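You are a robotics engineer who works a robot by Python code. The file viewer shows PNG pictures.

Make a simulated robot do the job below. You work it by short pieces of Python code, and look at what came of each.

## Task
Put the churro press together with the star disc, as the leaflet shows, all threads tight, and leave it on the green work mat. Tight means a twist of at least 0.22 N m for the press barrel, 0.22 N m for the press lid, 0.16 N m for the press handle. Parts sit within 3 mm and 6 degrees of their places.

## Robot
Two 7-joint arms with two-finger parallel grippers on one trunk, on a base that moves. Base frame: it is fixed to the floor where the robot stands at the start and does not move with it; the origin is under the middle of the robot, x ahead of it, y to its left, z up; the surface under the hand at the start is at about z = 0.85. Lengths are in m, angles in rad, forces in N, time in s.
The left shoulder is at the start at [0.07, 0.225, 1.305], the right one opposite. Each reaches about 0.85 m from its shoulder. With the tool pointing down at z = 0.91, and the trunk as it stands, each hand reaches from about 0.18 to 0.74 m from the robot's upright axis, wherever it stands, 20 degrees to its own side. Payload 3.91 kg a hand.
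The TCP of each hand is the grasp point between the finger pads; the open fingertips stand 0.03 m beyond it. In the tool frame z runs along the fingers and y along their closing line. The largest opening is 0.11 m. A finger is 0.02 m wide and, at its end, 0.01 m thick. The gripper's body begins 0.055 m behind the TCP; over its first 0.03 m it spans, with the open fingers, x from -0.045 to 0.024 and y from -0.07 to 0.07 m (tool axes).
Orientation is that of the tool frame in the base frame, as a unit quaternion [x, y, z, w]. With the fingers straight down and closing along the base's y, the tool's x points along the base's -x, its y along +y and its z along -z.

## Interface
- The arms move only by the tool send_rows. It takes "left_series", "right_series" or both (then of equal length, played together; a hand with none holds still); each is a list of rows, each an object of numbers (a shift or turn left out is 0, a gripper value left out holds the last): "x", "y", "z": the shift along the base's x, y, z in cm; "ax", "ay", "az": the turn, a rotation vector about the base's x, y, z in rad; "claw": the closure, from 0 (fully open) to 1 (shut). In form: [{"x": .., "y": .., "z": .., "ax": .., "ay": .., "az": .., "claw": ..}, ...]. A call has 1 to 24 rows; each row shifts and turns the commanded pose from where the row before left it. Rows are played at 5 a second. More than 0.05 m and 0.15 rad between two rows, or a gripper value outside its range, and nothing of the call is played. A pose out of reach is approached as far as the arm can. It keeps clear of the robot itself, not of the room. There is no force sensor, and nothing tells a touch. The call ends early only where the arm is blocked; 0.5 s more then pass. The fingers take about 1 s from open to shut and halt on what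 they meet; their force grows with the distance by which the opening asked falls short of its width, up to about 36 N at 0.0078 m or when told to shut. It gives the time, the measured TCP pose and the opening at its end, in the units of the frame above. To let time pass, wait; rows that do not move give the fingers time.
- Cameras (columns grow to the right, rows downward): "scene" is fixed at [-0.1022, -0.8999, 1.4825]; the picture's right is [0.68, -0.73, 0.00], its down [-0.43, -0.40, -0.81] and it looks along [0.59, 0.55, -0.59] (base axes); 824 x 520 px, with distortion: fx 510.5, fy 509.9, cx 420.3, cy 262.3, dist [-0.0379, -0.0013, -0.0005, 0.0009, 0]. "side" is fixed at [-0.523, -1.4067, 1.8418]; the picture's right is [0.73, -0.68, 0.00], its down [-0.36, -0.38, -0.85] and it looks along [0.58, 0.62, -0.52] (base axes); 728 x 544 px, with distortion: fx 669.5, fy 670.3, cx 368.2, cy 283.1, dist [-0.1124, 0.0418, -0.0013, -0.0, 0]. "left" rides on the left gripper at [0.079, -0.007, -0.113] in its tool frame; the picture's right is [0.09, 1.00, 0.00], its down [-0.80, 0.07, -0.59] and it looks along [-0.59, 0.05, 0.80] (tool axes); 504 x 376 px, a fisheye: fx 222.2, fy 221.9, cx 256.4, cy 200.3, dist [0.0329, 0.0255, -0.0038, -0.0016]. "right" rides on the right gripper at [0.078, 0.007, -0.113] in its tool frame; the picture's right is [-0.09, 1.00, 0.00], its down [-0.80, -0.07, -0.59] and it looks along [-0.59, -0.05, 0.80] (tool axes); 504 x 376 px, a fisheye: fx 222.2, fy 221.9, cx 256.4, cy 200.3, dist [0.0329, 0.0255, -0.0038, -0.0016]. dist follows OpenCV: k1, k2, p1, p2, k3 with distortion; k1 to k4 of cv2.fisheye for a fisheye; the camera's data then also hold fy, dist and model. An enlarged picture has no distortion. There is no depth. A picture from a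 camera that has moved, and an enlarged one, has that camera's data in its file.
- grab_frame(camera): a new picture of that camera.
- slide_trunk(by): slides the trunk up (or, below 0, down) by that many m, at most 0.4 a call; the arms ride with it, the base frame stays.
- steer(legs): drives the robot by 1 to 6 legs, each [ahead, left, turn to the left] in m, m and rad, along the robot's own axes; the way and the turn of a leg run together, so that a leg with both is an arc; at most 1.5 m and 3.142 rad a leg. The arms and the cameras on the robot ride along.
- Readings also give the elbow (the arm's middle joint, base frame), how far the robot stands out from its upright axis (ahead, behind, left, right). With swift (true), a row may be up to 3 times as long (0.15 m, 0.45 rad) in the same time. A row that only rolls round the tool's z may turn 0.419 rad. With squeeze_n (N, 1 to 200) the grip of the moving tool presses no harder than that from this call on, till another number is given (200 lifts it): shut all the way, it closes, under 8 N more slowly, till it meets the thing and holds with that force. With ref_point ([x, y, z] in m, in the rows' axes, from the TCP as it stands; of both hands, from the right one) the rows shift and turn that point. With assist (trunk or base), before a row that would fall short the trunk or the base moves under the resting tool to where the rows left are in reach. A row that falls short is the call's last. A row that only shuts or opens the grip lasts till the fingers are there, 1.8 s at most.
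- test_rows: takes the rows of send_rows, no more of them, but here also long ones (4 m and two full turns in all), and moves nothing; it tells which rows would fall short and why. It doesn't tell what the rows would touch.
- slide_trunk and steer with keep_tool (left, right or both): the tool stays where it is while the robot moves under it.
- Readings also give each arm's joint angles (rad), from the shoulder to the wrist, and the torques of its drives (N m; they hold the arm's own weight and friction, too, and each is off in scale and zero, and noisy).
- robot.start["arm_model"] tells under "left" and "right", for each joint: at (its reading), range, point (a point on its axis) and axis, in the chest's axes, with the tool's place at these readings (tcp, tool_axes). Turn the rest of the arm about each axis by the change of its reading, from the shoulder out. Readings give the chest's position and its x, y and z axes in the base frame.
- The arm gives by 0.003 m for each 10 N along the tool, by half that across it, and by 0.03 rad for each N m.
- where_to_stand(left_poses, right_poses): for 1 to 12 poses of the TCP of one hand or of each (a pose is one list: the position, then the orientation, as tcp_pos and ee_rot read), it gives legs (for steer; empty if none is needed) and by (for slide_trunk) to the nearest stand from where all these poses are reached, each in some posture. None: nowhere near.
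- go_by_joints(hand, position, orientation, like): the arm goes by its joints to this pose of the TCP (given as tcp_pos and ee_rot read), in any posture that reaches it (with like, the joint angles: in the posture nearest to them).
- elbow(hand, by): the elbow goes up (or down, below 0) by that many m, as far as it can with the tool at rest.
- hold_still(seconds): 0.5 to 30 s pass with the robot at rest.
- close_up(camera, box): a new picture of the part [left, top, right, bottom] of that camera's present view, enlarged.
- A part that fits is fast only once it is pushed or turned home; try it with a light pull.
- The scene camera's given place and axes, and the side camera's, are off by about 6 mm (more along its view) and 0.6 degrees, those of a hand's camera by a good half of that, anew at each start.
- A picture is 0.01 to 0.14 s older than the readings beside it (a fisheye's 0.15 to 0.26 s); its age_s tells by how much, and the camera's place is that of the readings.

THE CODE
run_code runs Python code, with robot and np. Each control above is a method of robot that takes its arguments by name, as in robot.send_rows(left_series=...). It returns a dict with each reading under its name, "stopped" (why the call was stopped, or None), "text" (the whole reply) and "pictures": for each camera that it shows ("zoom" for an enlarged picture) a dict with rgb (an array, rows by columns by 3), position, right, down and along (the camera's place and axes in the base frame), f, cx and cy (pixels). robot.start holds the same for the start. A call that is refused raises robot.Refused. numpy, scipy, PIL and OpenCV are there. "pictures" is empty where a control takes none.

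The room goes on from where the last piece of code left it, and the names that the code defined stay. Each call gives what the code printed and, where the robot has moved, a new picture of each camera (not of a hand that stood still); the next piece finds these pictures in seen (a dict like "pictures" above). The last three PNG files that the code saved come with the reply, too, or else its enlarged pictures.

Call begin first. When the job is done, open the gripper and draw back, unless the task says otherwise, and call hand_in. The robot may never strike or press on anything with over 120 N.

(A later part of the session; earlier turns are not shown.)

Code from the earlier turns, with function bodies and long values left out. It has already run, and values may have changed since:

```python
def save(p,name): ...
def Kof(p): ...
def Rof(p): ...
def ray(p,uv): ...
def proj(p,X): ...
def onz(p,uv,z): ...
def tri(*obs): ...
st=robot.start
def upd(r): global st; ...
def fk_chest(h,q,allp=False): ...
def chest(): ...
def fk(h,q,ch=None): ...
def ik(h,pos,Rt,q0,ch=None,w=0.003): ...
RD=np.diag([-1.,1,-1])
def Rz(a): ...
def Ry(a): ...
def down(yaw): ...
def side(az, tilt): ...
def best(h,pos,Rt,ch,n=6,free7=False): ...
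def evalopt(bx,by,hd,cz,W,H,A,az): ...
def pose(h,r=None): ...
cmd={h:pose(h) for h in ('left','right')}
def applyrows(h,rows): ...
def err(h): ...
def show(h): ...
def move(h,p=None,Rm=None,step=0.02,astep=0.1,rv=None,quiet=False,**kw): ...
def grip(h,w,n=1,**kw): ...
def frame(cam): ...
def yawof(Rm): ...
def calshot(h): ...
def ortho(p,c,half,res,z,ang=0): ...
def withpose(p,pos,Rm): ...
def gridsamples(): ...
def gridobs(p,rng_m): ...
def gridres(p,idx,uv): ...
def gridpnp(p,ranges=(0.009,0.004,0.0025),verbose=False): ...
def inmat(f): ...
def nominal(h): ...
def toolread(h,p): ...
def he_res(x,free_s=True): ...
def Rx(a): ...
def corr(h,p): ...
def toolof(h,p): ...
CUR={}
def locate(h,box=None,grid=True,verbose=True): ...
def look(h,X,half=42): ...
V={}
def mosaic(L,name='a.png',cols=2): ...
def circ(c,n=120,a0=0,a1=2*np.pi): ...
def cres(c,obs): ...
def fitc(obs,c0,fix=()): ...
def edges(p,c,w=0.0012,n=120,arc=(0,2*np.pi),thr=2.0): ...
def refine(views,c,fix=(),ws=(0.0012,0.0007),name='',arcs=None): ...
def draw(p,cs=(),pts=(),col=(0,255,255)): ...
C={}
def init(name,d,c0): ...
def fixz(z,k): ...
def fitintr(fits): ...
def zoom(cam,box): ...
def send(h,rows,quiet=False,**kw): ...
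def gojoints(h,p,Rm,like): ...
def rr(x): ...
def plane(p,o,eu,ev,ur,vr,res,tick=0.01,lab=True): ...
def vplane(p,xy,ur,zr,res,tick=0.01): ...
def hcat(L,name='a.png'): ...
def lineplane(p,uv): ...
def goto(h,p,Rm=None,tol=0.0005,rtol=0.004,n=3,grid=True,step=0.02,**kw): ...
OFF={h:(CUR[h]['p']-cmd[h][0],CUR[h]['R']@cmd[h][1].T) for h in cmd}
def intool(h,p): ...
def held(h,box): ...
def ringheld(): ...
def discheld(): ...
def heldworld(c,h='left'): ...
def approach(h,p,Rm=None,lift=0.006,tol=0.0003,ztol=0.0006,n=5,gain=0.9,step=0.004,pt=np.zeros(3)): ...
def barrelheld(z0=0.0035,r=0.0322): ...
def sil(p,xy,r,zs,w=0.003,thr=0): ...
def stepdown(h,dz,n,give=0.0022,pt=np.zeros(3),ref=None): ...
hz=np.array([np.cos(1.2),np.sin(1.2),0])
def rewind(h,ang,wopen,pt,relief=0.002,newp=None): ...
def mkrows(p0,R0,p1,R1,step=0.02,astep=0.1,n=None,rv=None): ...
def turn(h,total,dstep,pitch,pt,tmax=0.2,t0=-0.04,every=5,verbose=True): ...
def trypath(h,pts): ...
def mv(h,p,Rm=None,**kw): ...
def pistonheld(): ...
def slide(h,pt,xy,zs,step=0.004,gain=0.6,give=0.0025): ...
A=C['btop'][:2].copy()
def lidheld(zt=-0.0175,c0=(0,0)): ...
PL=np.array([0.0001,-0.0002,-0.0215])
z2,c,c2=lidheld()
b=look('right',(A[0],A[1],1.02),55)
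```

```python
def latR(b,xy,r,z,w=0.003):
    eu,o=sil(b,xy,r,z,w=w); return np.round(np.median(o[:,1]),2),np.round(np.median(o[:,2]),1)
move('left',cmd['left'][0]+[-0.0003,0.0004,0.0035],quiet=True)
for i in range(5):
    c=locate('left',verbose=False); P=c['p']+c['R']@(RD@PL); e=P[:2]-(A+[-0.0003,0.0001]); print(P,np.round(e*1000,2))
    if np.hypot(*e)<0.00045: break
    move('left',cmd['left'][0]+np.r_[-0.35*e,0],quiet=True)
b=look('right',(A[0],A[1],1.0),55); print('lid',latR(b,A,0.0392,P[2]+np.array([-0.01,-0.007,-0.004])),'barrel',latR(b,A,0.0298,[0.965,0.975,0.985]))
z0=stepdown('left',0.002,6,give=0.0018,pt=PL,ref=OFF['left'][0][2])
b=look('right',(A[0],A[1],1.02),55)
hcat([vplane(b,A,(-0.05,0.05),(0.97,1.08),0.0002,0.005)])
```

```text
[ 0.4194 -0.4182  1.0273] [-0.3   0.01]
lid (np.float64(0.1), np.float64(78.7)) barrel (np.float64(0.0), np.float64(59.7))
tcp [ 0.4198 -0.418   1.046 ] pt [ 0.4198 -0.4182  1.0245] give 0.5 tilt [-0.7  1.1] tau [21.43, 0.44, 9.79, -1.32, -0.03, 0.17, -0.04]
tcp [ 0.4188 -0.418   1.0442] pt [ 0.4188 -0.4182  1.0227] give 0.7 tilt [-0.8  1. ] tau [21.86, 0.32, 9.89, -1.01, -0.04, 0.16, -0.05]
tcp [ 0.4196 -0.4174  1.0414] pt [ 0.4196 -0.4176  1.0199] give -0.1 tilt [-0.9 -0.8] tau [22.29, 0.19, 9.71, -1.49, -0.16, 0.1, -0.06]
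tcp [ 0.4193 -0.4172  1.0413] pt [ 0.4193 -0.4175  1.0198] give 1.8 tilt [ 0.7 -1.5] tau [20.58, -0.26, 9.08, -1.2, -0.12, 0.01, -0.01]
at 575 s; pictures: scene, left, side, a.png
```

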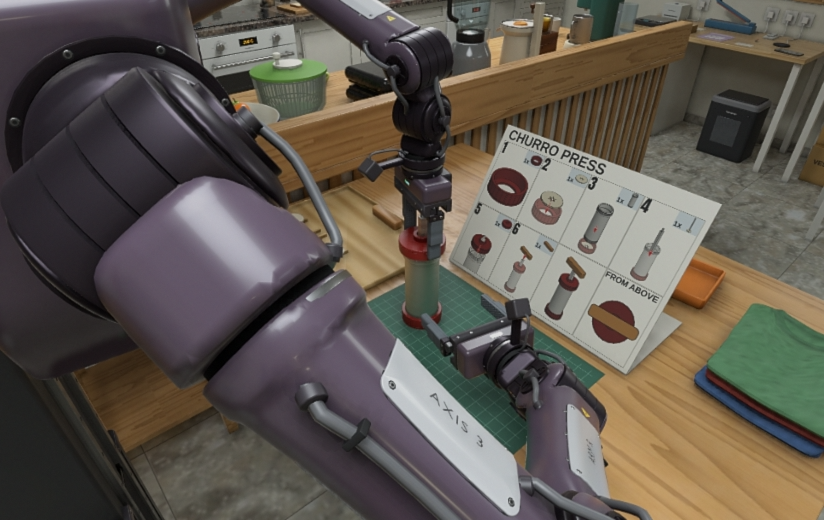

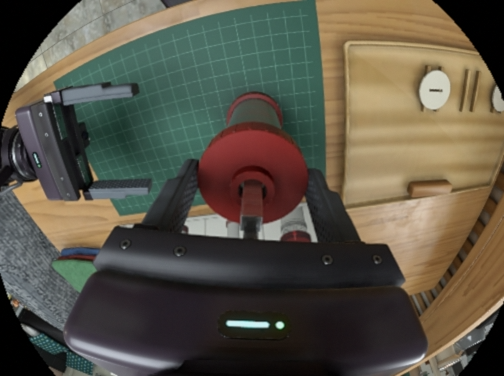

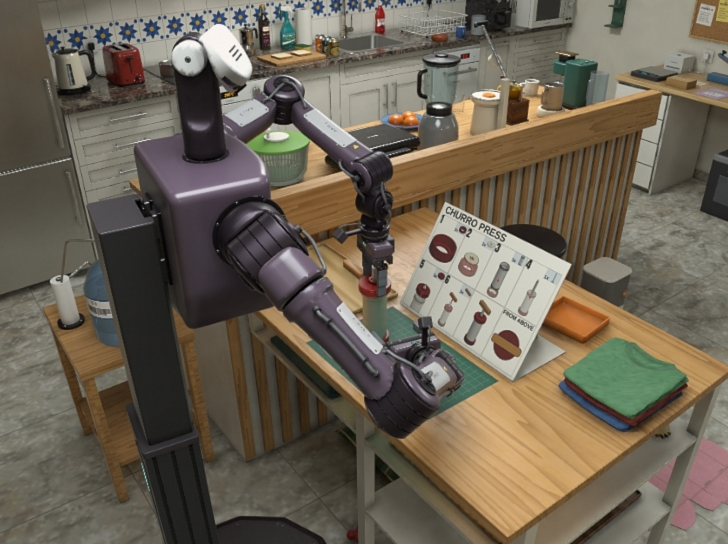

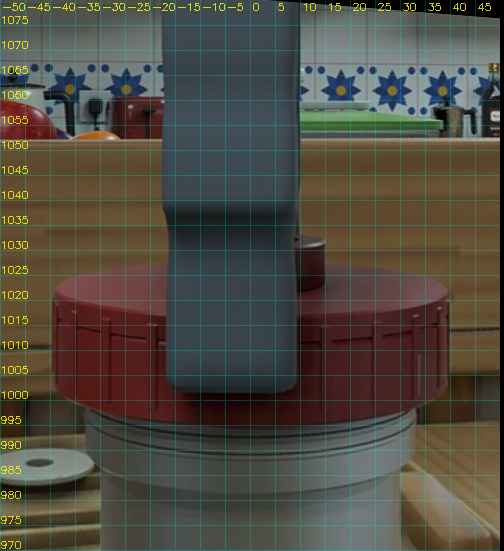

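```python
RH=side(1.2,0.15); G=np.array([A[0]-0.0002,A[1],0.932]); PH=G-0.012*RH[:,2]
grip('right',0.085,quiet=True)
locate('right'); OFF['right']=(CUR['right']['p']-cmd['right'][0],CUR['right']['R']@cmd['right'][1].T)
goto('right',PH-0.05*hz,RH,n=1,step=0.012)
goto('right',PH,RH,n=1,step=0.008)
for i in range(4):
    e=(G-CUR['right']['p'])@CUR['right']['R']; print('barrel in right tool',e)
    if abs(e[1])<0.0006: break
    move('right',cmd['right'][0]+0.45*e[1]*RH[:,1],quiet=True); locate('right')
b=look('right',(A[0],A[1],0.95),90); print(latR(b,A,0.0298,[0.94,0.95,0.96,0.97])); save(b,'a.png')
```

```text
right grid n 205 tool [ 0.3695 -0.549   0.9608] vs cmd mm [-0.4  0.2  1.2] mrad [-0.9  0.3  2.1] vs read [0.5 0.4 0.5]
right at [ 0.3973 -0.4763  0.9337] err mm [-0.1 -0.3 -0.1] mrad [ 2.3 -0.  -3.6] w 0.0855
right at [ 0.4146 -0.4288  0.9322] err mm [-0.9  0.5 -1.6] mrad [ 2.2 -0.4 -5.1] w 0.0855
barrel in right tool [0.0015 0.001  0.0116]
right grid n 0 tool [ 0.4154 -0.4279  0.9336] vs cmd mm [-1.   1.5  0.9] mrad [2.6 1.6 3.6] vs read [0. 0. 0.]
barrel in right tool [-0.      0.0007  0.0107]
right grid n 0 tool [ 0.4159 -0.4293  0.9328] vs cmd mm [-0.8  0.3  0. ] mrad [1.6 1.3 1.4] vs read [0. 0. 0.]
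barrel in right tool [ 0.001  -0.0003  0.0116]
(np.float64(-0.36), np.float64(59.0))
at 584 s; pictures: scene, right, side, a.png
```

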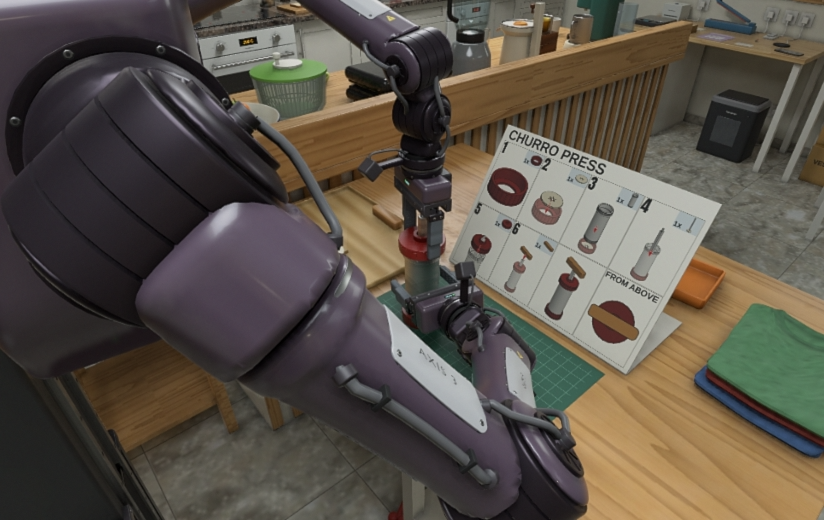

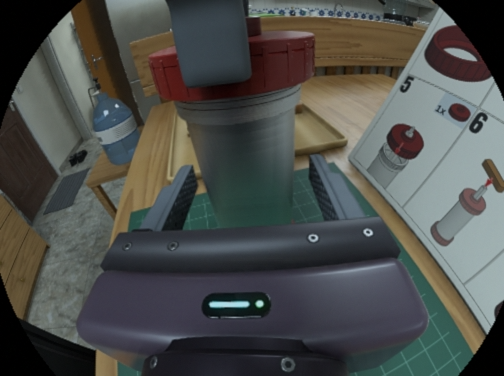

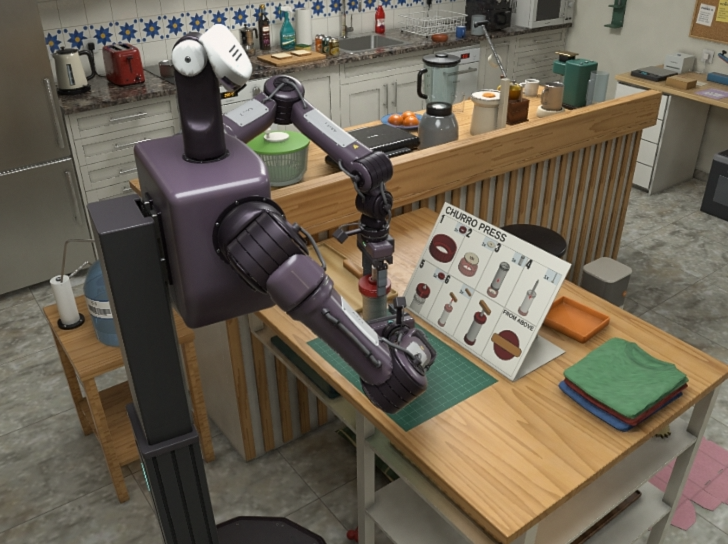

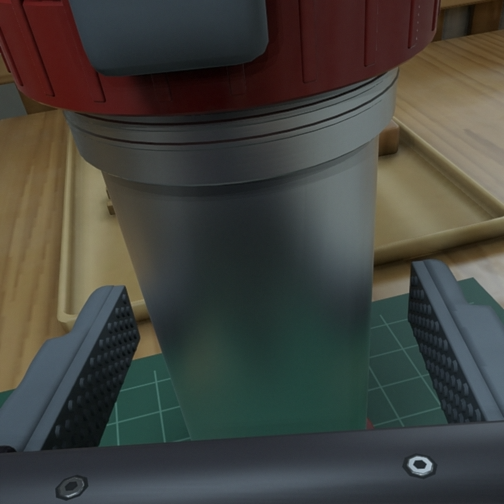

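```python
grip('right',0,n=4,squeeze_n=200)
locate('left'); show('left')
RB=[150,0,350,200]; r0=zoom('right',RB)
print(turn('left',-2.0,0.1,0.003,PL))
r1=zoom('right',RB); z2,c,c2=lidheld(); mosaic([r0,r1,z2],cols=3)
```

```text
right t=585.6 pos [ 0.4162 -0.4282  0.9334] w 0.0589 err mm [-0.5  1.3  0.6] mrad [-1.  3.  4.] q [ 0.6   0.44 -1.32  1.29 -0.27  0.53 -2.61] tau [14.5  -1.1   6.84  5.73  1.62  0.7  -0.22]
left grid n 431 tool [ 0.4199 -0.417   1.0413] vs cmd mm [0.5 2.3 7.2] mrad [-10.    0.9   6. ] vs read [-0.  -1.3 -0.6]
left t=586.1 pos [ 0.4199 -0.4161  1.0419] w 0.0773 err mm [0.5 3.1 7.8] mrad [-8.  1.  6.] q [ 1.82  0.51 -2.06  1.84 -1.15  0.11  2.76] tau [19.98 -0.18  8.52 -0.08 -0.39  0.35 -0.09]
q7 2.29 z 1.0411 pt [ 0.4199 -0.4174] off [0.6 1.9 7.2] lag 7 tilt [0. 4.] t1 19.1 t3 9.0 t7 [0.0, -0.03, -0.05, -0.04, -0.05] after 0.04 w 0.0773
q7 1.81 z 1.0408 pt [ 0.4202 -0.417 ] off [0.9 2.3 7.1] lag 7 tilt [2. 2.] t1 18.2 t3 7.3 t7 [-0.03, -0.04, -0.04, 0.04, -0.06] after 0.01 w 0.0773
q7 1.34 z 1.0407 pt [ 0.4201 -0.4174] off [0.5 1.8 7.2] lag 7 tilt [6. 3.] t1 17.5 t3 7.8 t7 [-0.04, 0.0, 0.0, -0.04, -0.06] after -0.03 w 0.0773
q7 0.84 z 1.0404 pt [ 0.4202 -0.4175] off [0.6 1.8 7.2] lag 12 tilt [8. 3.] t1 17.8 t3 7.8 t7 [-0.06, -0.07, -0.06, 0.04, -0.06] after -0.06 w 0.0773
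True
lid in tool [ 0.001  -0.0002 -0.0181  0.0385] D=77.00 [(109, 0.09)]
boss [-0.0003 -0.0003 -0.0077  0.0148] D=29.60 [(97, 0.04)]
at 600 s; pictures: scene, right, left, side, a.png
```

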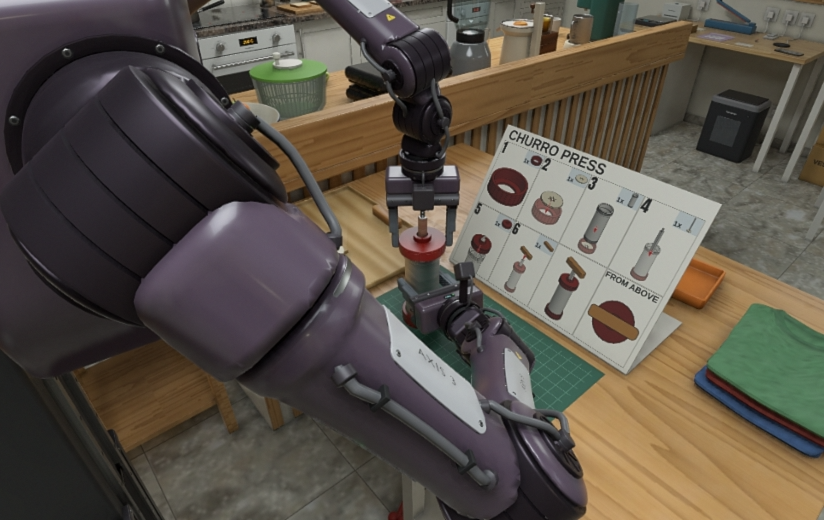

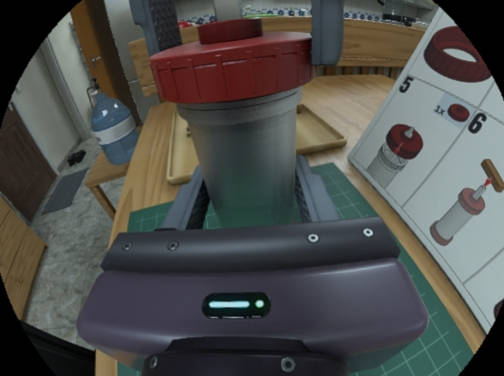

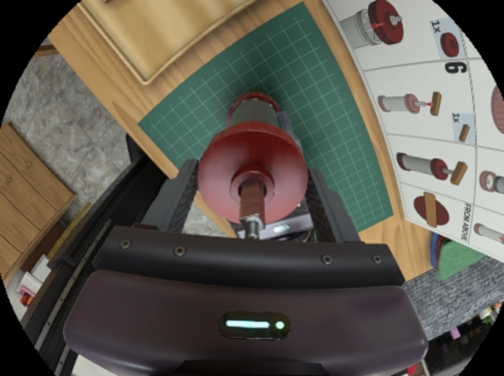

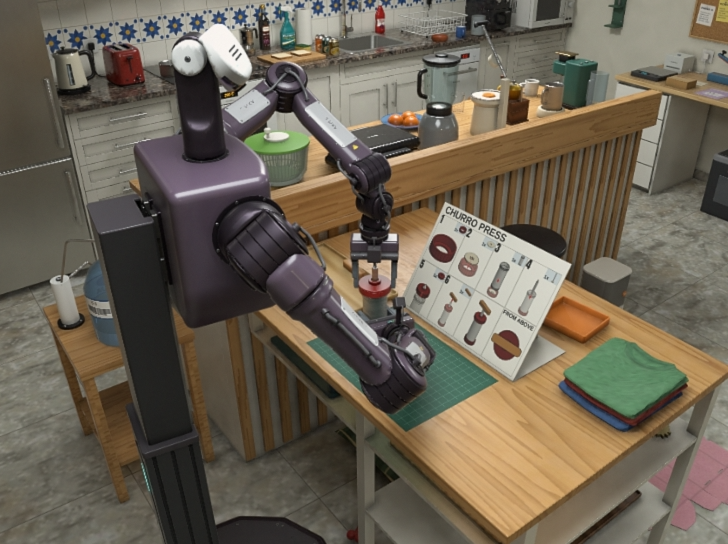

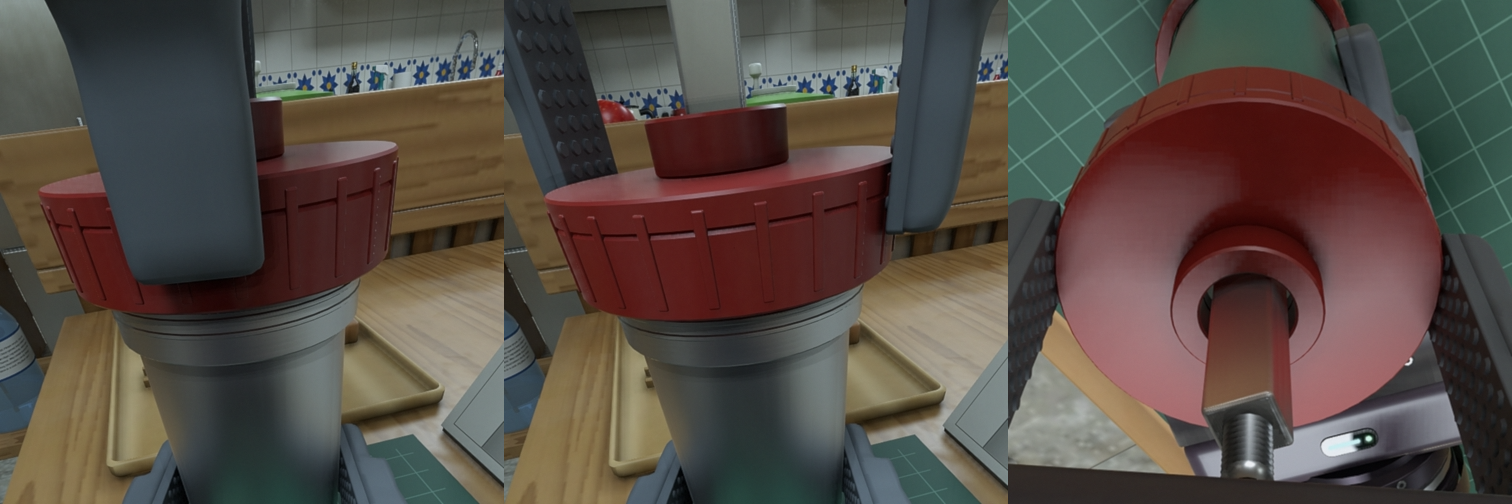

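```python
ok=turn('left',-3.5,0.1,0.003,PL,every=7); print(ok)
def regrip_lid(zt):
    c=rewind('left',5.5,0.095,PL,relief=0.0015)
    z,c,c2=lidheld(zt=-0.0175)
    w=heldworld(c2); print('boss world',w)
    goto('left',(w[0],w[1],zt),down(-0.37),n=1,step=0.004)
    z,c,c2=lidheld()
    if np.hypot(c2[0],c2[1]+0.0002)>0.0009:
        d=cmd['left'][1]@(RD@np.r_[c2[0],c2[1]+0.0002,0])*0.4; move('left',cmd['left'][0]+d,quiet=True); z,c,c2=lidheld()
    grip('left',0,n=4,squeeze_n=34,quiet=True)
    z,c,c2=lidheld(); locate('left'); move('left',cmd['left'][0]+[0,0,-0.0006],quiet=True)
    return np.array([c2[0],-0.0002,-0.0215])
if ok:
    zt=CUR['left']['p'][2]; PL=regrip_lid(zt)
    ok=turn('left',-5.5,0.1,0.003,PL,every=7); print(ok)
r1=zoom('right',RB); z2,c,c2=lidheld(); mosaic([r0,r1,z2],cols=3)
```

```text
q7 0.13 z 1.0400 pt [ 0.4208 -0.4178] off [1.1 1.3 6.9] lag 6 tilt [8. 2.] t1 17.8 t3 7.8 t7 [-0.07, -0.02, -0.02, -0.06, 0.0, -0.04, -0.05] after -0.01 w 0.0773
q7 -0.57 z 1.0396 pt [ 0.4208 -0.418 ] off [1.3 1.2 6.9] lag 6 tilt [ 6. -0.] t1 19.4 t3 7.8 t7 [-0.03, 0.02, -0.05, -0.01, -0.06, -0.07, -0.05] after -0.06 w 0.0773
q7 -1.26 z 1.0392 pt [ 0.4202 -0.418 ] off [0.5 1.3 6.9] lag 7 tilt [ 6. -2.] t1 18.3 t3 6.9 t7 [-0.06, -0.05, -0.04, -0.06, -0.03, -0.05, -0.02] after -0.03 w 0.0773
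q7 -1.97 z 1.0390 pt [ 0.4198 -0.4178] off [0.2 1.7 6.9] lag 5 tilt [ 6. -2.] t1 19.2 t3 7.3 t7 [-0.04, -0.07, -0.04, -0.08, -0.06, -0.02, 0.0] after -0.05 w 0.0773
q7 -2.65 z 1.0385 pt [ 0.42   -0.4179] off [0.5 1.4 6.8] lag 7 tilt [5. 1.] t1 18.1 t3 6.8 t7 [-0.06, -0.02, -0.03, -0.01, -0.04, -0.04, -0.05] after -0.06 w 0.0773
True
left grid n 452 tool [ 0.4194 -0.4175  1.0388] vs cmd mm [0.  1.8 5.6] mrad [-9.4  5.6  4.7] vs read [ 0.8 -0.2 -0.2]
lid in tool [ 0.001   0.0004 -0.0174  0.0385] D=77.00 [(111, 0.05)]
boss [ 0.0008  0.0003 -0.0081  0.0148] D=29.60 [(100, 0.04)]
boss world [ 0.4203 -0.4175  1.0306  0.0148]
left at [ 0.4205 -0.4178  1.0382] err mm [ 0.2 -0.3 -0.3] mrad [ 5.  -1.7  0. ] w 0.0952
lid in tool [-0.0001 -0.0001 -0.0169  0.0385] D=77.00 [(115, 0.06)]
boss [-0.0003  0.     -0.0076  0.0148] D=29.60 [(100, 0.04)]
lid in tool [ 0.0002 -0.0003 -0.0168  0.0385] D=77.00 [(114, 0.09)]
boss [ 0.0001 -0.0002 -0.0075  0.0148] D=29.60 [(102, 0.05)]
left grid n 430 tool [ 0.4204 -0.4177  1.0379] vs cmd mm [0.2 1.6 5. ] mrad [-4.7  2.5  4.6] vs read [ 0.7 -1.3 -0.1]
q7 2.04 z 1.0377 pt [ 0.4209 -0.418 ] off [0.7 1.3 5.6] lag 9 tilt [4. 7.] t1 21.8 t3 11.4 t7 [-0.02, 0.05, -0.07, -0.06, 0.02, -0.04, 0.0] after -0.01 w 0.0771
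q7 1.36 z 1.0374 pt [ 0.4209 -0.4182] off [0.7 1.2 5.7] lag 7 tilt [ 6. -2.] t1 21.4 t3 11.4 t7 [-0.06, -0.03, -0.03, -0.02, -0.09, -0.07, -0.02] after -0.05 w 0.0771
q7 0.69 z 1.0370 pt [ 0.4209 -0.4182] off [0.8 1.2 5.8] lag 5 tilt [ 3. -3.] t1 21.3 t3 10.5 t7 [-0.01, -0.05, -0.03, 0.04, -0.02, -0.01, -0.07] after -0.04 w 0.0773
q7 0.02 z 1.0368 pt [ 0.42   -0.4184] off [-0.3  1.1  5.7] lag 4 tilt [ 5. -1.] t1 20.8 t3 10.2 t7 [-0.08, -0.07, 0.0, 0.03, -0.05, -0.06, 0.02] after -0.05 w 0.0773
q7 -0.67 z 1.0363 pt [ 0.4202 -0.4182] off [-0.1  1.4  5.6] lag 6 tilt [ 1. -2.] t1 21.2 t3 9.2 t7 [-0.08, -0.04, -0.02, -0.04, -0.04, -0.05, -0.02] after -0.02 w 0.0773
q7 -1.37 z 1.0359 pt [ 0.4197 -0.4183] off [-0.5  1.4  5.6] lag 5 tilt [ 1. -0.] t1 21.0 t3 9.1 t7 [-0.07, -0.03, -0.05, -0.06, -0.05, -0.06, -0.05] after -0.06 w 0.0773
q7 -2.06 z 1.0356 pt [ 0.4197 -0.4181] off [-0.5  1.5  5.5] lag 5 tilt [-1.  1.] t1 20.9 t3 8.9 t7 [-0.03, -0.03, 0.0, -0.05, -0.05, -0.03, 0.05] after 0.05 w 0.0773
q7 -2.64 z 1.0352 pt [ 0.4198 -0.4184] off [-0.4  1.2  5.6] lag 4 tilt [1. 5.] t1 20.9 t3 8.7 t7 [-0.01, -0.06, -0.03, -0.04, -0.01, -0.04] after -0.03 w 0.0773
True
lid in tool [ 0.0001 -0.0003 -0.0167  0.0385] D=77.00 [(111, 0.08)]
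boss [ 0.0015 -0.0002 -0.01    0.0148] D=29.60 [(94, 0.1)]
at 673 s; pictures: scene, left, side, a.png
```

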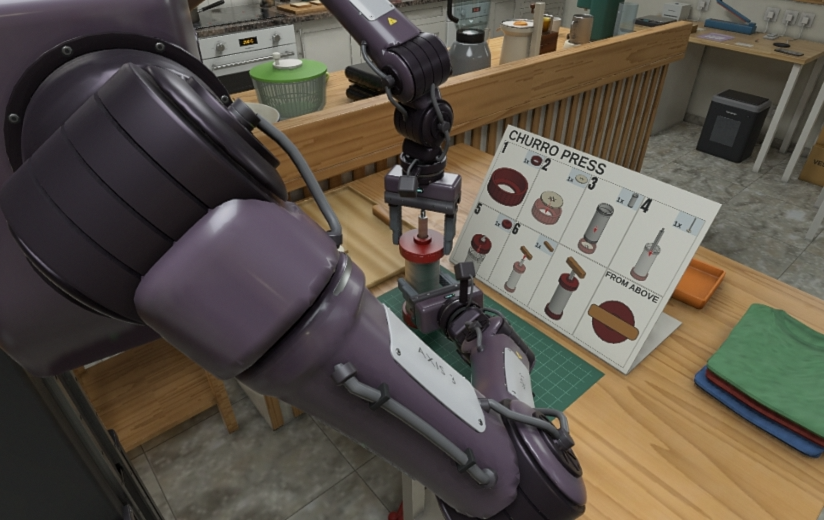

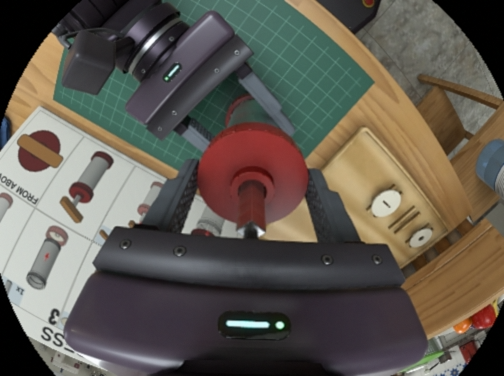

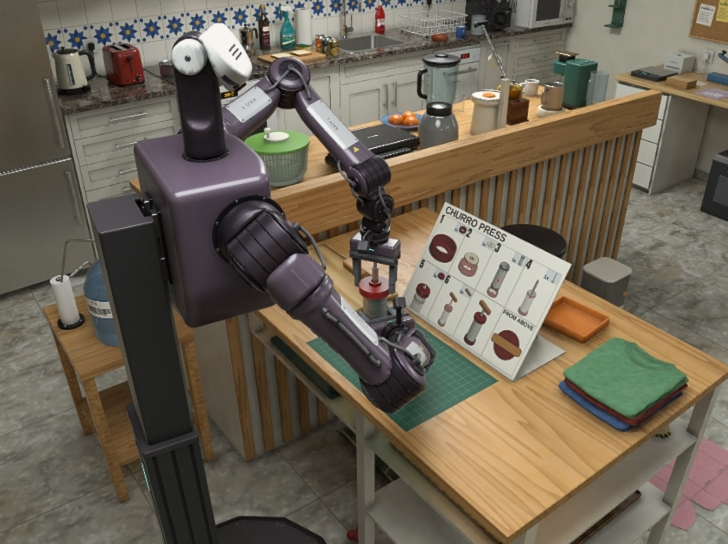

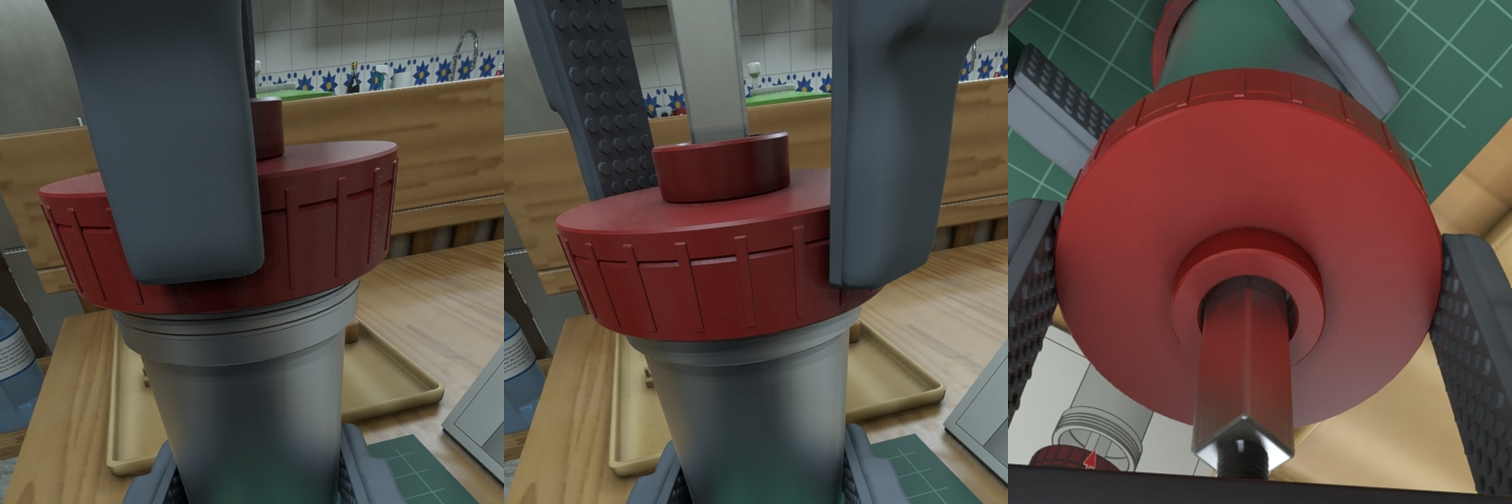

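```python
PL=regrip_lid(CUR['left']['p'][2]+0.001)
ok=turn('left',-5.5,0.1,0.003,PL,tmax=0.16,every=7); print(ok)
if ok:
    PL=regrip_lid(CUR['left']['p'][2]+0.0005)
    ok=turn('left',-4.0,0.04,0.003,PL,tmax=0.16,every=12); print(ok)
r1=zoom('right',RB); z2,c,c2=lidheld(); mosaic([r1,z2],cols=2)
```

```text
left grid n 421 tool [ 0.4207 -0.4182  1.0376] vs cmd mm [0.6 1.5 6.4] mrad [-7.3  8.4  7.1] vs read [ 0.1 -0.2  0.2]
lid in tool [-0.0001  0.0002 -0.0189  0.0385] D=77.00 [(114, 0.05)]
boss [-0.0004  0.0002 -0.0095  0.0148] D=29.60 [(102, 0.05)]
boss world [ 0.4204 -0.4178  1.0281  0.0148]
left at [ 0.4199 -0.419   1.0351] err mm [-0.5 -1.2 -1.2] mrad [ 1.9 -3.1  0.8] w 0.095
lid in tool [ 0.0003  0.0012 -0.0166  0.0385] D=77.00 [(111, 0.06)]
boss [ 0.0001  0.0012 -0.0072  0.0148] D=29.60 [(102, 0.05)]
lid in tool [ 0.0002  0.0006 -0.0169  0.0385] D=77.00 [(111, 0.07)]
boss [ 0.      0.0007 -0.0075  0.0148] D=29.60 [(102, 0.04)]
lid in tool [ 0.0004 -0.0003 -0.0177  0.0385] D=77.00 [(111, 0.1)]
boss [ 0.0003 -0.0002 -0.0082  0.0148] D=29.60 [(101, 0.03)]
left grid n 443 tool [ 0.4202 -0.4177  1.0359] vs cmd mm [0.1 1.1 6.1] mrad [-5.9  1.4  8.1] vs read [-0.3  0.1 -0.4]
q7 2.03 z 1.0356 pt [ 0.4207 -0.4175] off [0.2 1.7 6.6] lag 3 tilt [ 6. -2.] t1 18.9 t3 8.7 t7 [0.03, -0.03, -0.05, -0.02, -0.02, 0.01, -0.07] after -0.04 w 0.0774
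q7 1.37 z 1.0353 pt [ 0.4207 -0.4174] off [0.3 1.6 6.7] lag 6 tilt [ 6. -2.] t1 18.3 t3 8.9 t7 [-0.04, -0.03, -0.02, 0.04, -0.01, -0.1, -0.07] after 0.01 w 0.0774
q7 0.70 z 1.0350 pt [ 0.4211 -0.4177] off [1.  1.5 6.8] lag 12 tilt [-1. -5.] t1 19.5 t3 8.4 t7 [-0.05, -0.07, -0.07, -0.01, -0.01, -0.07, -0.06] after -0.04 w 0.0774
q7 0.02 z 1.0348 pt [ 0.4209 -0.4184] off [0.6 0.6 6.8] lag 5 tilt [-0.  0.] t1 18.9 t3 9.1 t7 [-0.07, -0.06, -0.06, -0.08, -0.06, -0.04, -0.02] after -0.01 w 0.0774
q7 -0.68 z 1.0342 pt [ 0.4207 -0.4183] off [0.2 0.8 6.7] lag 4 tilt [-1. -0.] t1 18.1 t3 7.1 t7 [-0.04, -0.03, -0.01, -0.02, -0.03, -0.02, -0.06] after -0.04 w 0.0774
q7 -1.37 z 1.0339 pt [ 0.42   -0.4183] off [-0.5  0.8  6.7] lag 11 tilt [1. 2.] t1 19.5 t3 8.0 t7 [0.02, -0.06, -0.07, -0.04, -0.03, -0.06, -0.01] after -0.05 w 0.0774
q7 -2.06 z 1.0335 pt [ 0.4202 -0.4185] off [-0.2  0.6  6.6] lag 4 tilt [0. 6.] t1 20.0 t3 8.5 t7 [-0.06, 0.02, -0.05, -0.02, -0.05, -0.01, -0.01] after 0.03 w 0.0774
q7 -2.64 z 1.0333 pt [ 0.4205 -0.4181] off [0.  1.1 6.7] lag 5 tilt [3. 4.] t1 20.9 t3 7.1 t7 [-0.05, -0.02, -0.02, 0.02, 0.0, -0.04] after -0.02 w 0.0774
True
left grid n 434 tool [ 0.4199 -0.4179  1.0341] vs cmd mm [-0.5  1.4  6. ] mrad [-9.6  6.7 10.7] vs read [ 0.5 -0.7  0.3]
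lid in tool [ 0.0005  0.0006 -0.0182  0.0385] D=77.00 [(110, 0.06)]
boss [ 0.0004  0.0005 -0.0088  0.0148] D=29.60 [(102, 0.05)]
boss world [ 0.4205 -0.4176  1.0252  0.0148]
left at [ 0.4211 -0.4181  1.0343] err mm [ 0.6 -0.5  0.5] mrad [-2.4 -1.6  1.8] w 0.095
lid in tool [-0.0006  0.0003 -0.0185  0.0385] D=77.00 [(110, 0.06)]
boss [-0.0007  0.0003 -0.009   0.0148] D=29.60 [(102, 0.04)]
lid in tool [-0.0005 -0.0003 -0.0184  0.0385] D=77.00 [(109, 0.09)]
boss [-0.0007 -0.0002 -0.009   0.0148] D=29.60 [(103, 0.04)]
left grid n 386 tool [ 0.4212 -0.4178  1.0341] vs cmd mm [0.1 1.2 6.3] mrad [-8.2  2.4  6.7] vs read [ 0.1 -0.4 -0.1]
q7 2.24 z 1.0339 pt [ 0.4207 -0.4176] off [0.2 1.3 7. ] lag 11 tilt [4. 1.] t1 20.4 t3 9.7 t7 [-0.07, -0.01, -0.02, -0.04, -0.02, -0.04, -0.06, -0.04, -0.06, -0.07, -0.02, -0.01] after -0.07 w 0.0773
q7 1.78 z 1.0337 pt [ 0.4209 -0.4174] off [0.3 1.4 6.9] lag 10 tilt [3. 0.] t1 20.0 t3 8.8 t7 [-0.05, -0.03, -0.06, -0.06, -0.05, 0.02, -0.05, 0.02, -0.01, -0.02, -0.04, -0.01] after 0.03 w 0.0773
q7 1.33 z 1.0336 pt [ 0.4207 -0.4178] off [0.2 1.1 7. ] lag 16 tilt [5. 1.] t1 19.6 t3 9.7 t7 [-0.01, -0.07, 0.0, -0.02, -0.07, -0.02, -0.05, -0.07, -0.02, -0.08, -0.04, -0.02] after -0.02 w 0.0773
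q7 0.88 z 1.0333 pt [ 0.421  -0.4179] off [0.6 1.2 6.9] lag 16 tilt [ 3. -3.] t1 18.9 t3 9.6 t7 [-0.06, -0.02, 0.01, -0.05, 0.01, -0.05, -0.03, -0.02, -0.08, -0.05, -0.08, -0.06] after -0.10 w 0.0773
q7 0.77 z 1.0333 pt [ 0.4209 -0.4179] off [0.4 1.1 6.9] lag 22 tilt [ 4. -3.] t1 19.2 t3 9.0 t7 [-0.15, -0.14, -0.19] after -0.16 w 0.0773
False
lid in tool [ 0.0004 -0.0002 -0.0192  0.0385] D=77.00 [(107, 0.05)]
boss [-0.0009 -0.0002 -0.0086  0.0148] D=29.60 [(98, 0.05)]
at 763 s; pictures: scene, left, side, a.png
```

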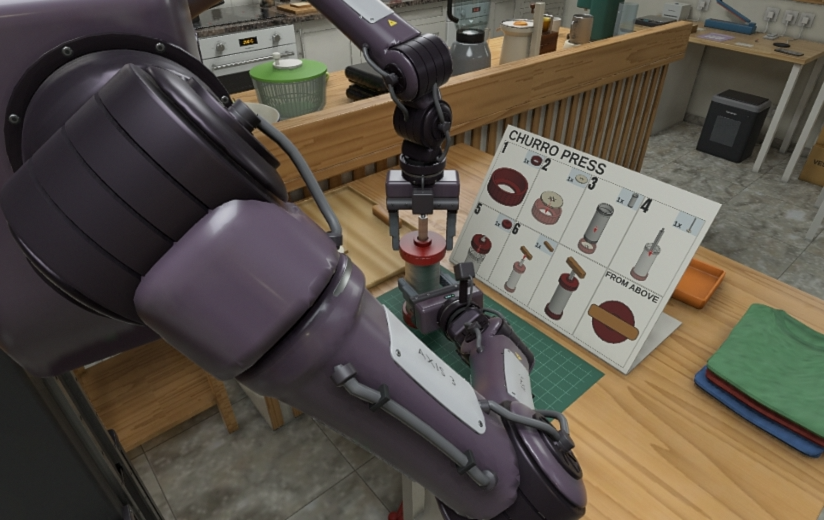

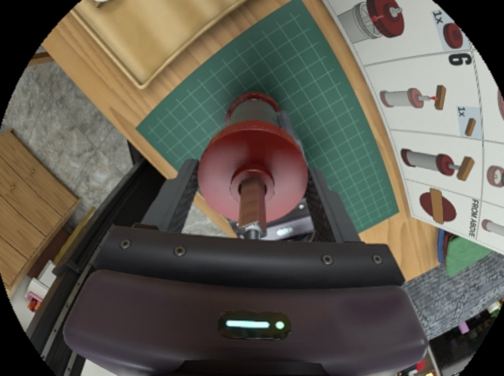

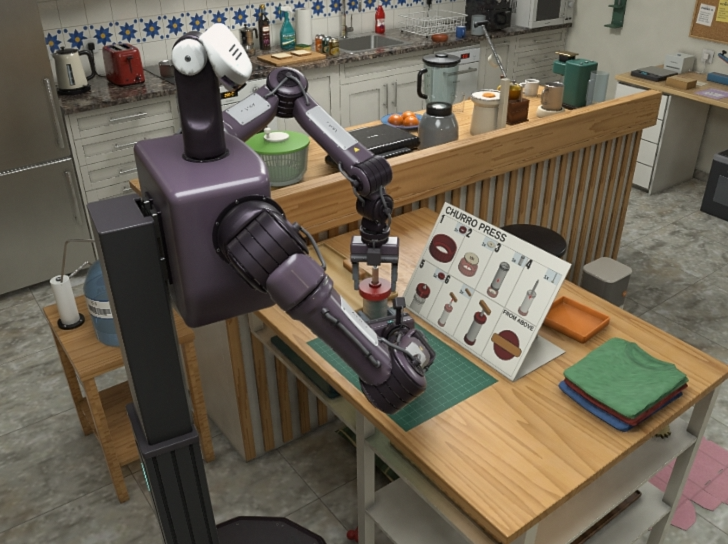

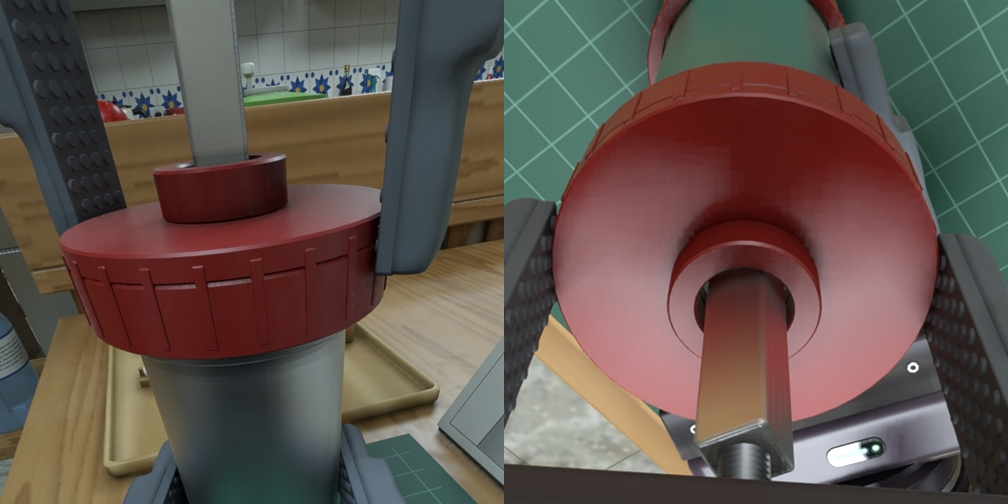

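```python
print(turn('left',-0.75,0.025,0.003,PL,tmax=0.40,every=4))
T=[]
for i in range(6): upd(robot.hold_still(seconds=0.5)); T.append(st['left_joint torques'][6])
print(T,np.mean(T)+0.04, st['right_joint torques'],st['right_width']); show('right')
r2=zoom('right',RB); z3,c,c2=lidheld(); mosaic([r1,r2,z3],cols=3)
```

```text
q7 0.68 z 1.0332 pt [ 0.4209 -0.4181] off [0.4 1.  6.8] lag 22 tilt [ 5. -2.] t1 19.5 t3 9.3 t7 [-0.18, -0.2, -0.16, -0.27] after -0.18 w 0.0773
q7 0.59 z 1.0332 pt [ 0.4211 -0.418 ] off [0.5 1.1 6.8] lag 24 tilt [ 2. -4.] t1 19.0 t3 9.4 t7 [-0.25, -0.26, -0.22, -0.29] after -0.23 w 0.0773
q7 0.50 z 1.0331 pt [ 0.4209 -0.4182] off [0.3 1.  6.7] lag 33 tilt [ 5. -2.] t1 17.8 t3 8.3 t7 [-0.25, -0.3, -0.27, -0.52] after -0.51 w 0.0771
False
[-0.48, -0.54, -0.5, -0.47, -0.49, -0.5] -0.45666666666666667 [13.62, -1.59, 5.51, 5.33, 0.89, 0.54, -0.04] 0.0585
right t=773.5 pos [ 0.4149 -0.4306  0.9331] w 0.0585 err mm [-1.8 -1.1  0.3] mrad [  0.  -2. -20.] q [ 0.58  0.45 -1.31  1.3  -0.25  0.51 -2.62] tau [13.62 -1.59  5.51  5.33  0.89  0.54 -0.04]
lid in tool [ 0.0002 -0.0003 -0.0189  0.0385] D=77.00 [(108, 0.09)]
boss [-0.0011 -0.0002 -0.0086  0.0148] D=29.60 [(95, 0.04)]
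at 774 s; pictures: scene, left, side, a.png
```

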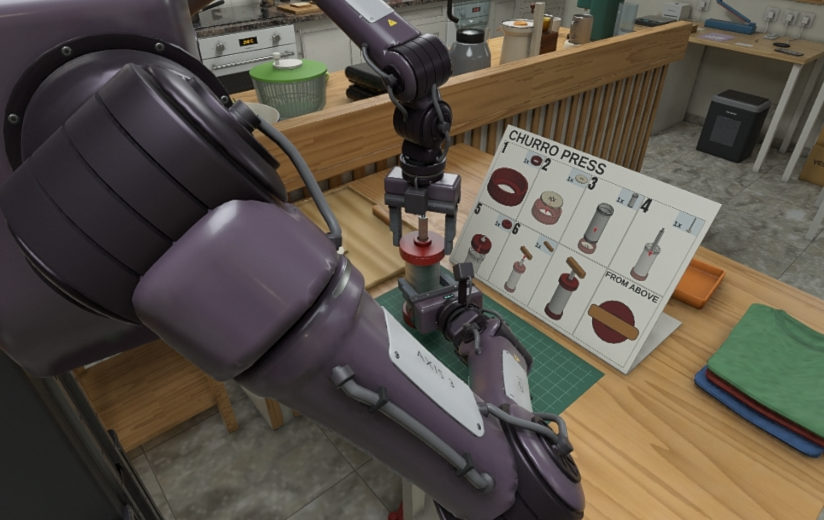

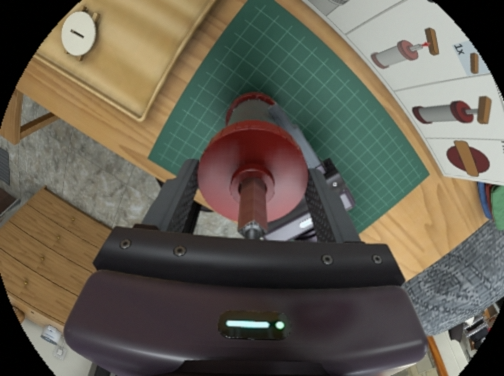

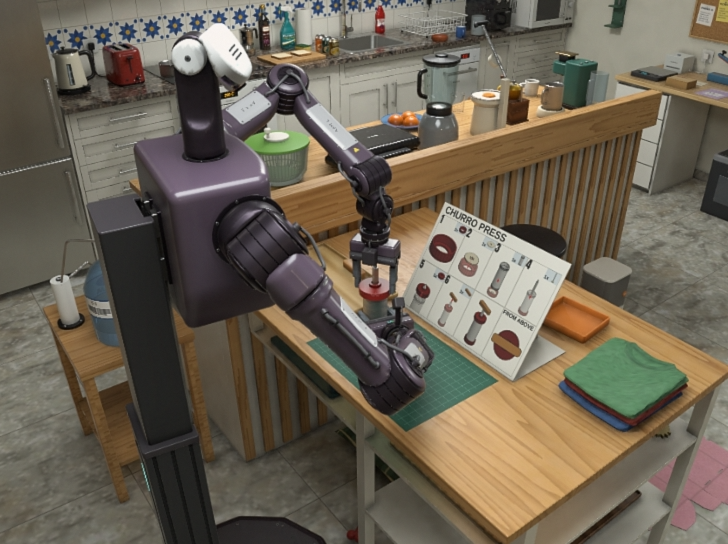

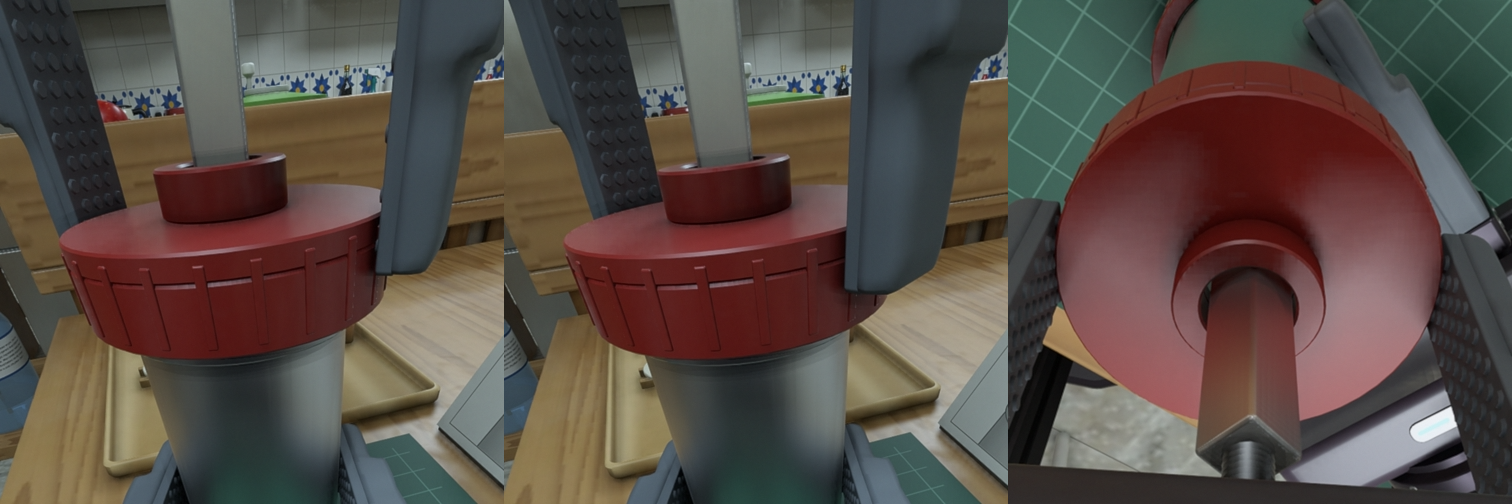

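```python
move('left',cmd['left'][0]+[0,0,0.001],Rz(0.018)@cmd['left'][1],quiet=True)
grip('left',0.096,n=2)
move('left',cmd['left'][0]+[0,0,0.1],step=0.012,quiet=True)
grip('right',0.085,n=2)
move('right',cmd['right'][0]-0.09*hz,step=0.012,quiet=True)
locate('right'); OFF['right']=(CUR['right']['p']-cmd['right'][0],CUR['right']['R']@cmd['right'][1].T)
goto('right',np.r_[A-0.125*hz[:2],1.02],side(1.2,0.1),n=1,step=0.015)
send('left',mkrows(*cmd['left'],cmd['left'][0],None,n=18,rv=np.array([0,0,-0.37-yawof(cmd['left'][1])])),quiet=True)
locate('left'); OFF['left']=(CUR['left']['p']-cmd['left'][0],CUR['left']['R']@cmd['left'][1].T)
b=look('right',(A[0],A[1],1.035),55); a=look('left',(A[0],A[1],1.04),50); V['topL']=a;V['topR']=b
c=refine([a,b],np.r_[A,1.024,0.0148],ws=(0.002,0.001),name='boss'); C['boss']=c
hcat([draw(a,[c],[np.r_[A,1.077]]),vplane(b,A,(-0.045,0.045),(0.97,1.09),0.0002,0.005)])
for k in ('handle2','handle3'):
    pass
print(tri((V['handle2'],(100,265)),(V['handle3'],(255,135))),tri((V['handle2'],(497,290)),(V['handle3'],(222,470))))
save(np.hstack([ortho(V[k],(0.6,-0.14),0.07,0.00025,0.875) for k in ('handle2','handle3')]),'b.png')
```

```text
left t=775.1 pos [ 0.4205 -0.4184  1.0325] w 0.0963 err mm [0.5 1.2 5.1] mrad [ 4.  8. 13.] q [ 1.93  0.43 -2.24  1.85 -0.99  0.18  0.5 ] tau [22.    0.6   8.99 -1.94  0.02  0.13 -0.03]
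right t=778.6 pos [ 0.4166 -0.4302  0.9337] w 0.0853 err mm [-0.1 -0.7  0.9] mrad [ 0.  3. -5.] q [ 0.59  0.44 -1.32  1.29 -0.26  0.52 -2.61] tau [12.55 -1.01  5.41  6.08  0.91  0.91 -0.06]
right grid n 161 tool [ 0.385  -0.5127  0.9322] vs cmd mm [ 0.9  0.7 -0.5] mrad [ 2.   3.  -3.1] vs read [ 0.8 -0.2 -0.2]
right at [ 0.3745 -0.5352  1.0206] err mm [-0.2 -0.4  0.6] mrad [-6.8 -4.9  6.7] w 0.0853
left grid n 838 tool [ 0.4199 -0.4183  1.1332] vs cmd mm [-0.1  1.3  5.8] mrad [-7.7  4.6  7.9] vs read [ 0.2 -0.3 -0.3]
boss [ 0.4207 -0.4181  1.0242  0.0149] D=29.73 [(111, 0.06), (53, 0.41)]
(array([ 0.6029, -0.1765,  0.8584]), array([0.0021, 0.0021])) (array([ 0.6187, -0.079 ,  0.8672]), array([0.0001, 0.0001]))
at 789 s; pictures: scene, right, left, side, a.png, b.png
```

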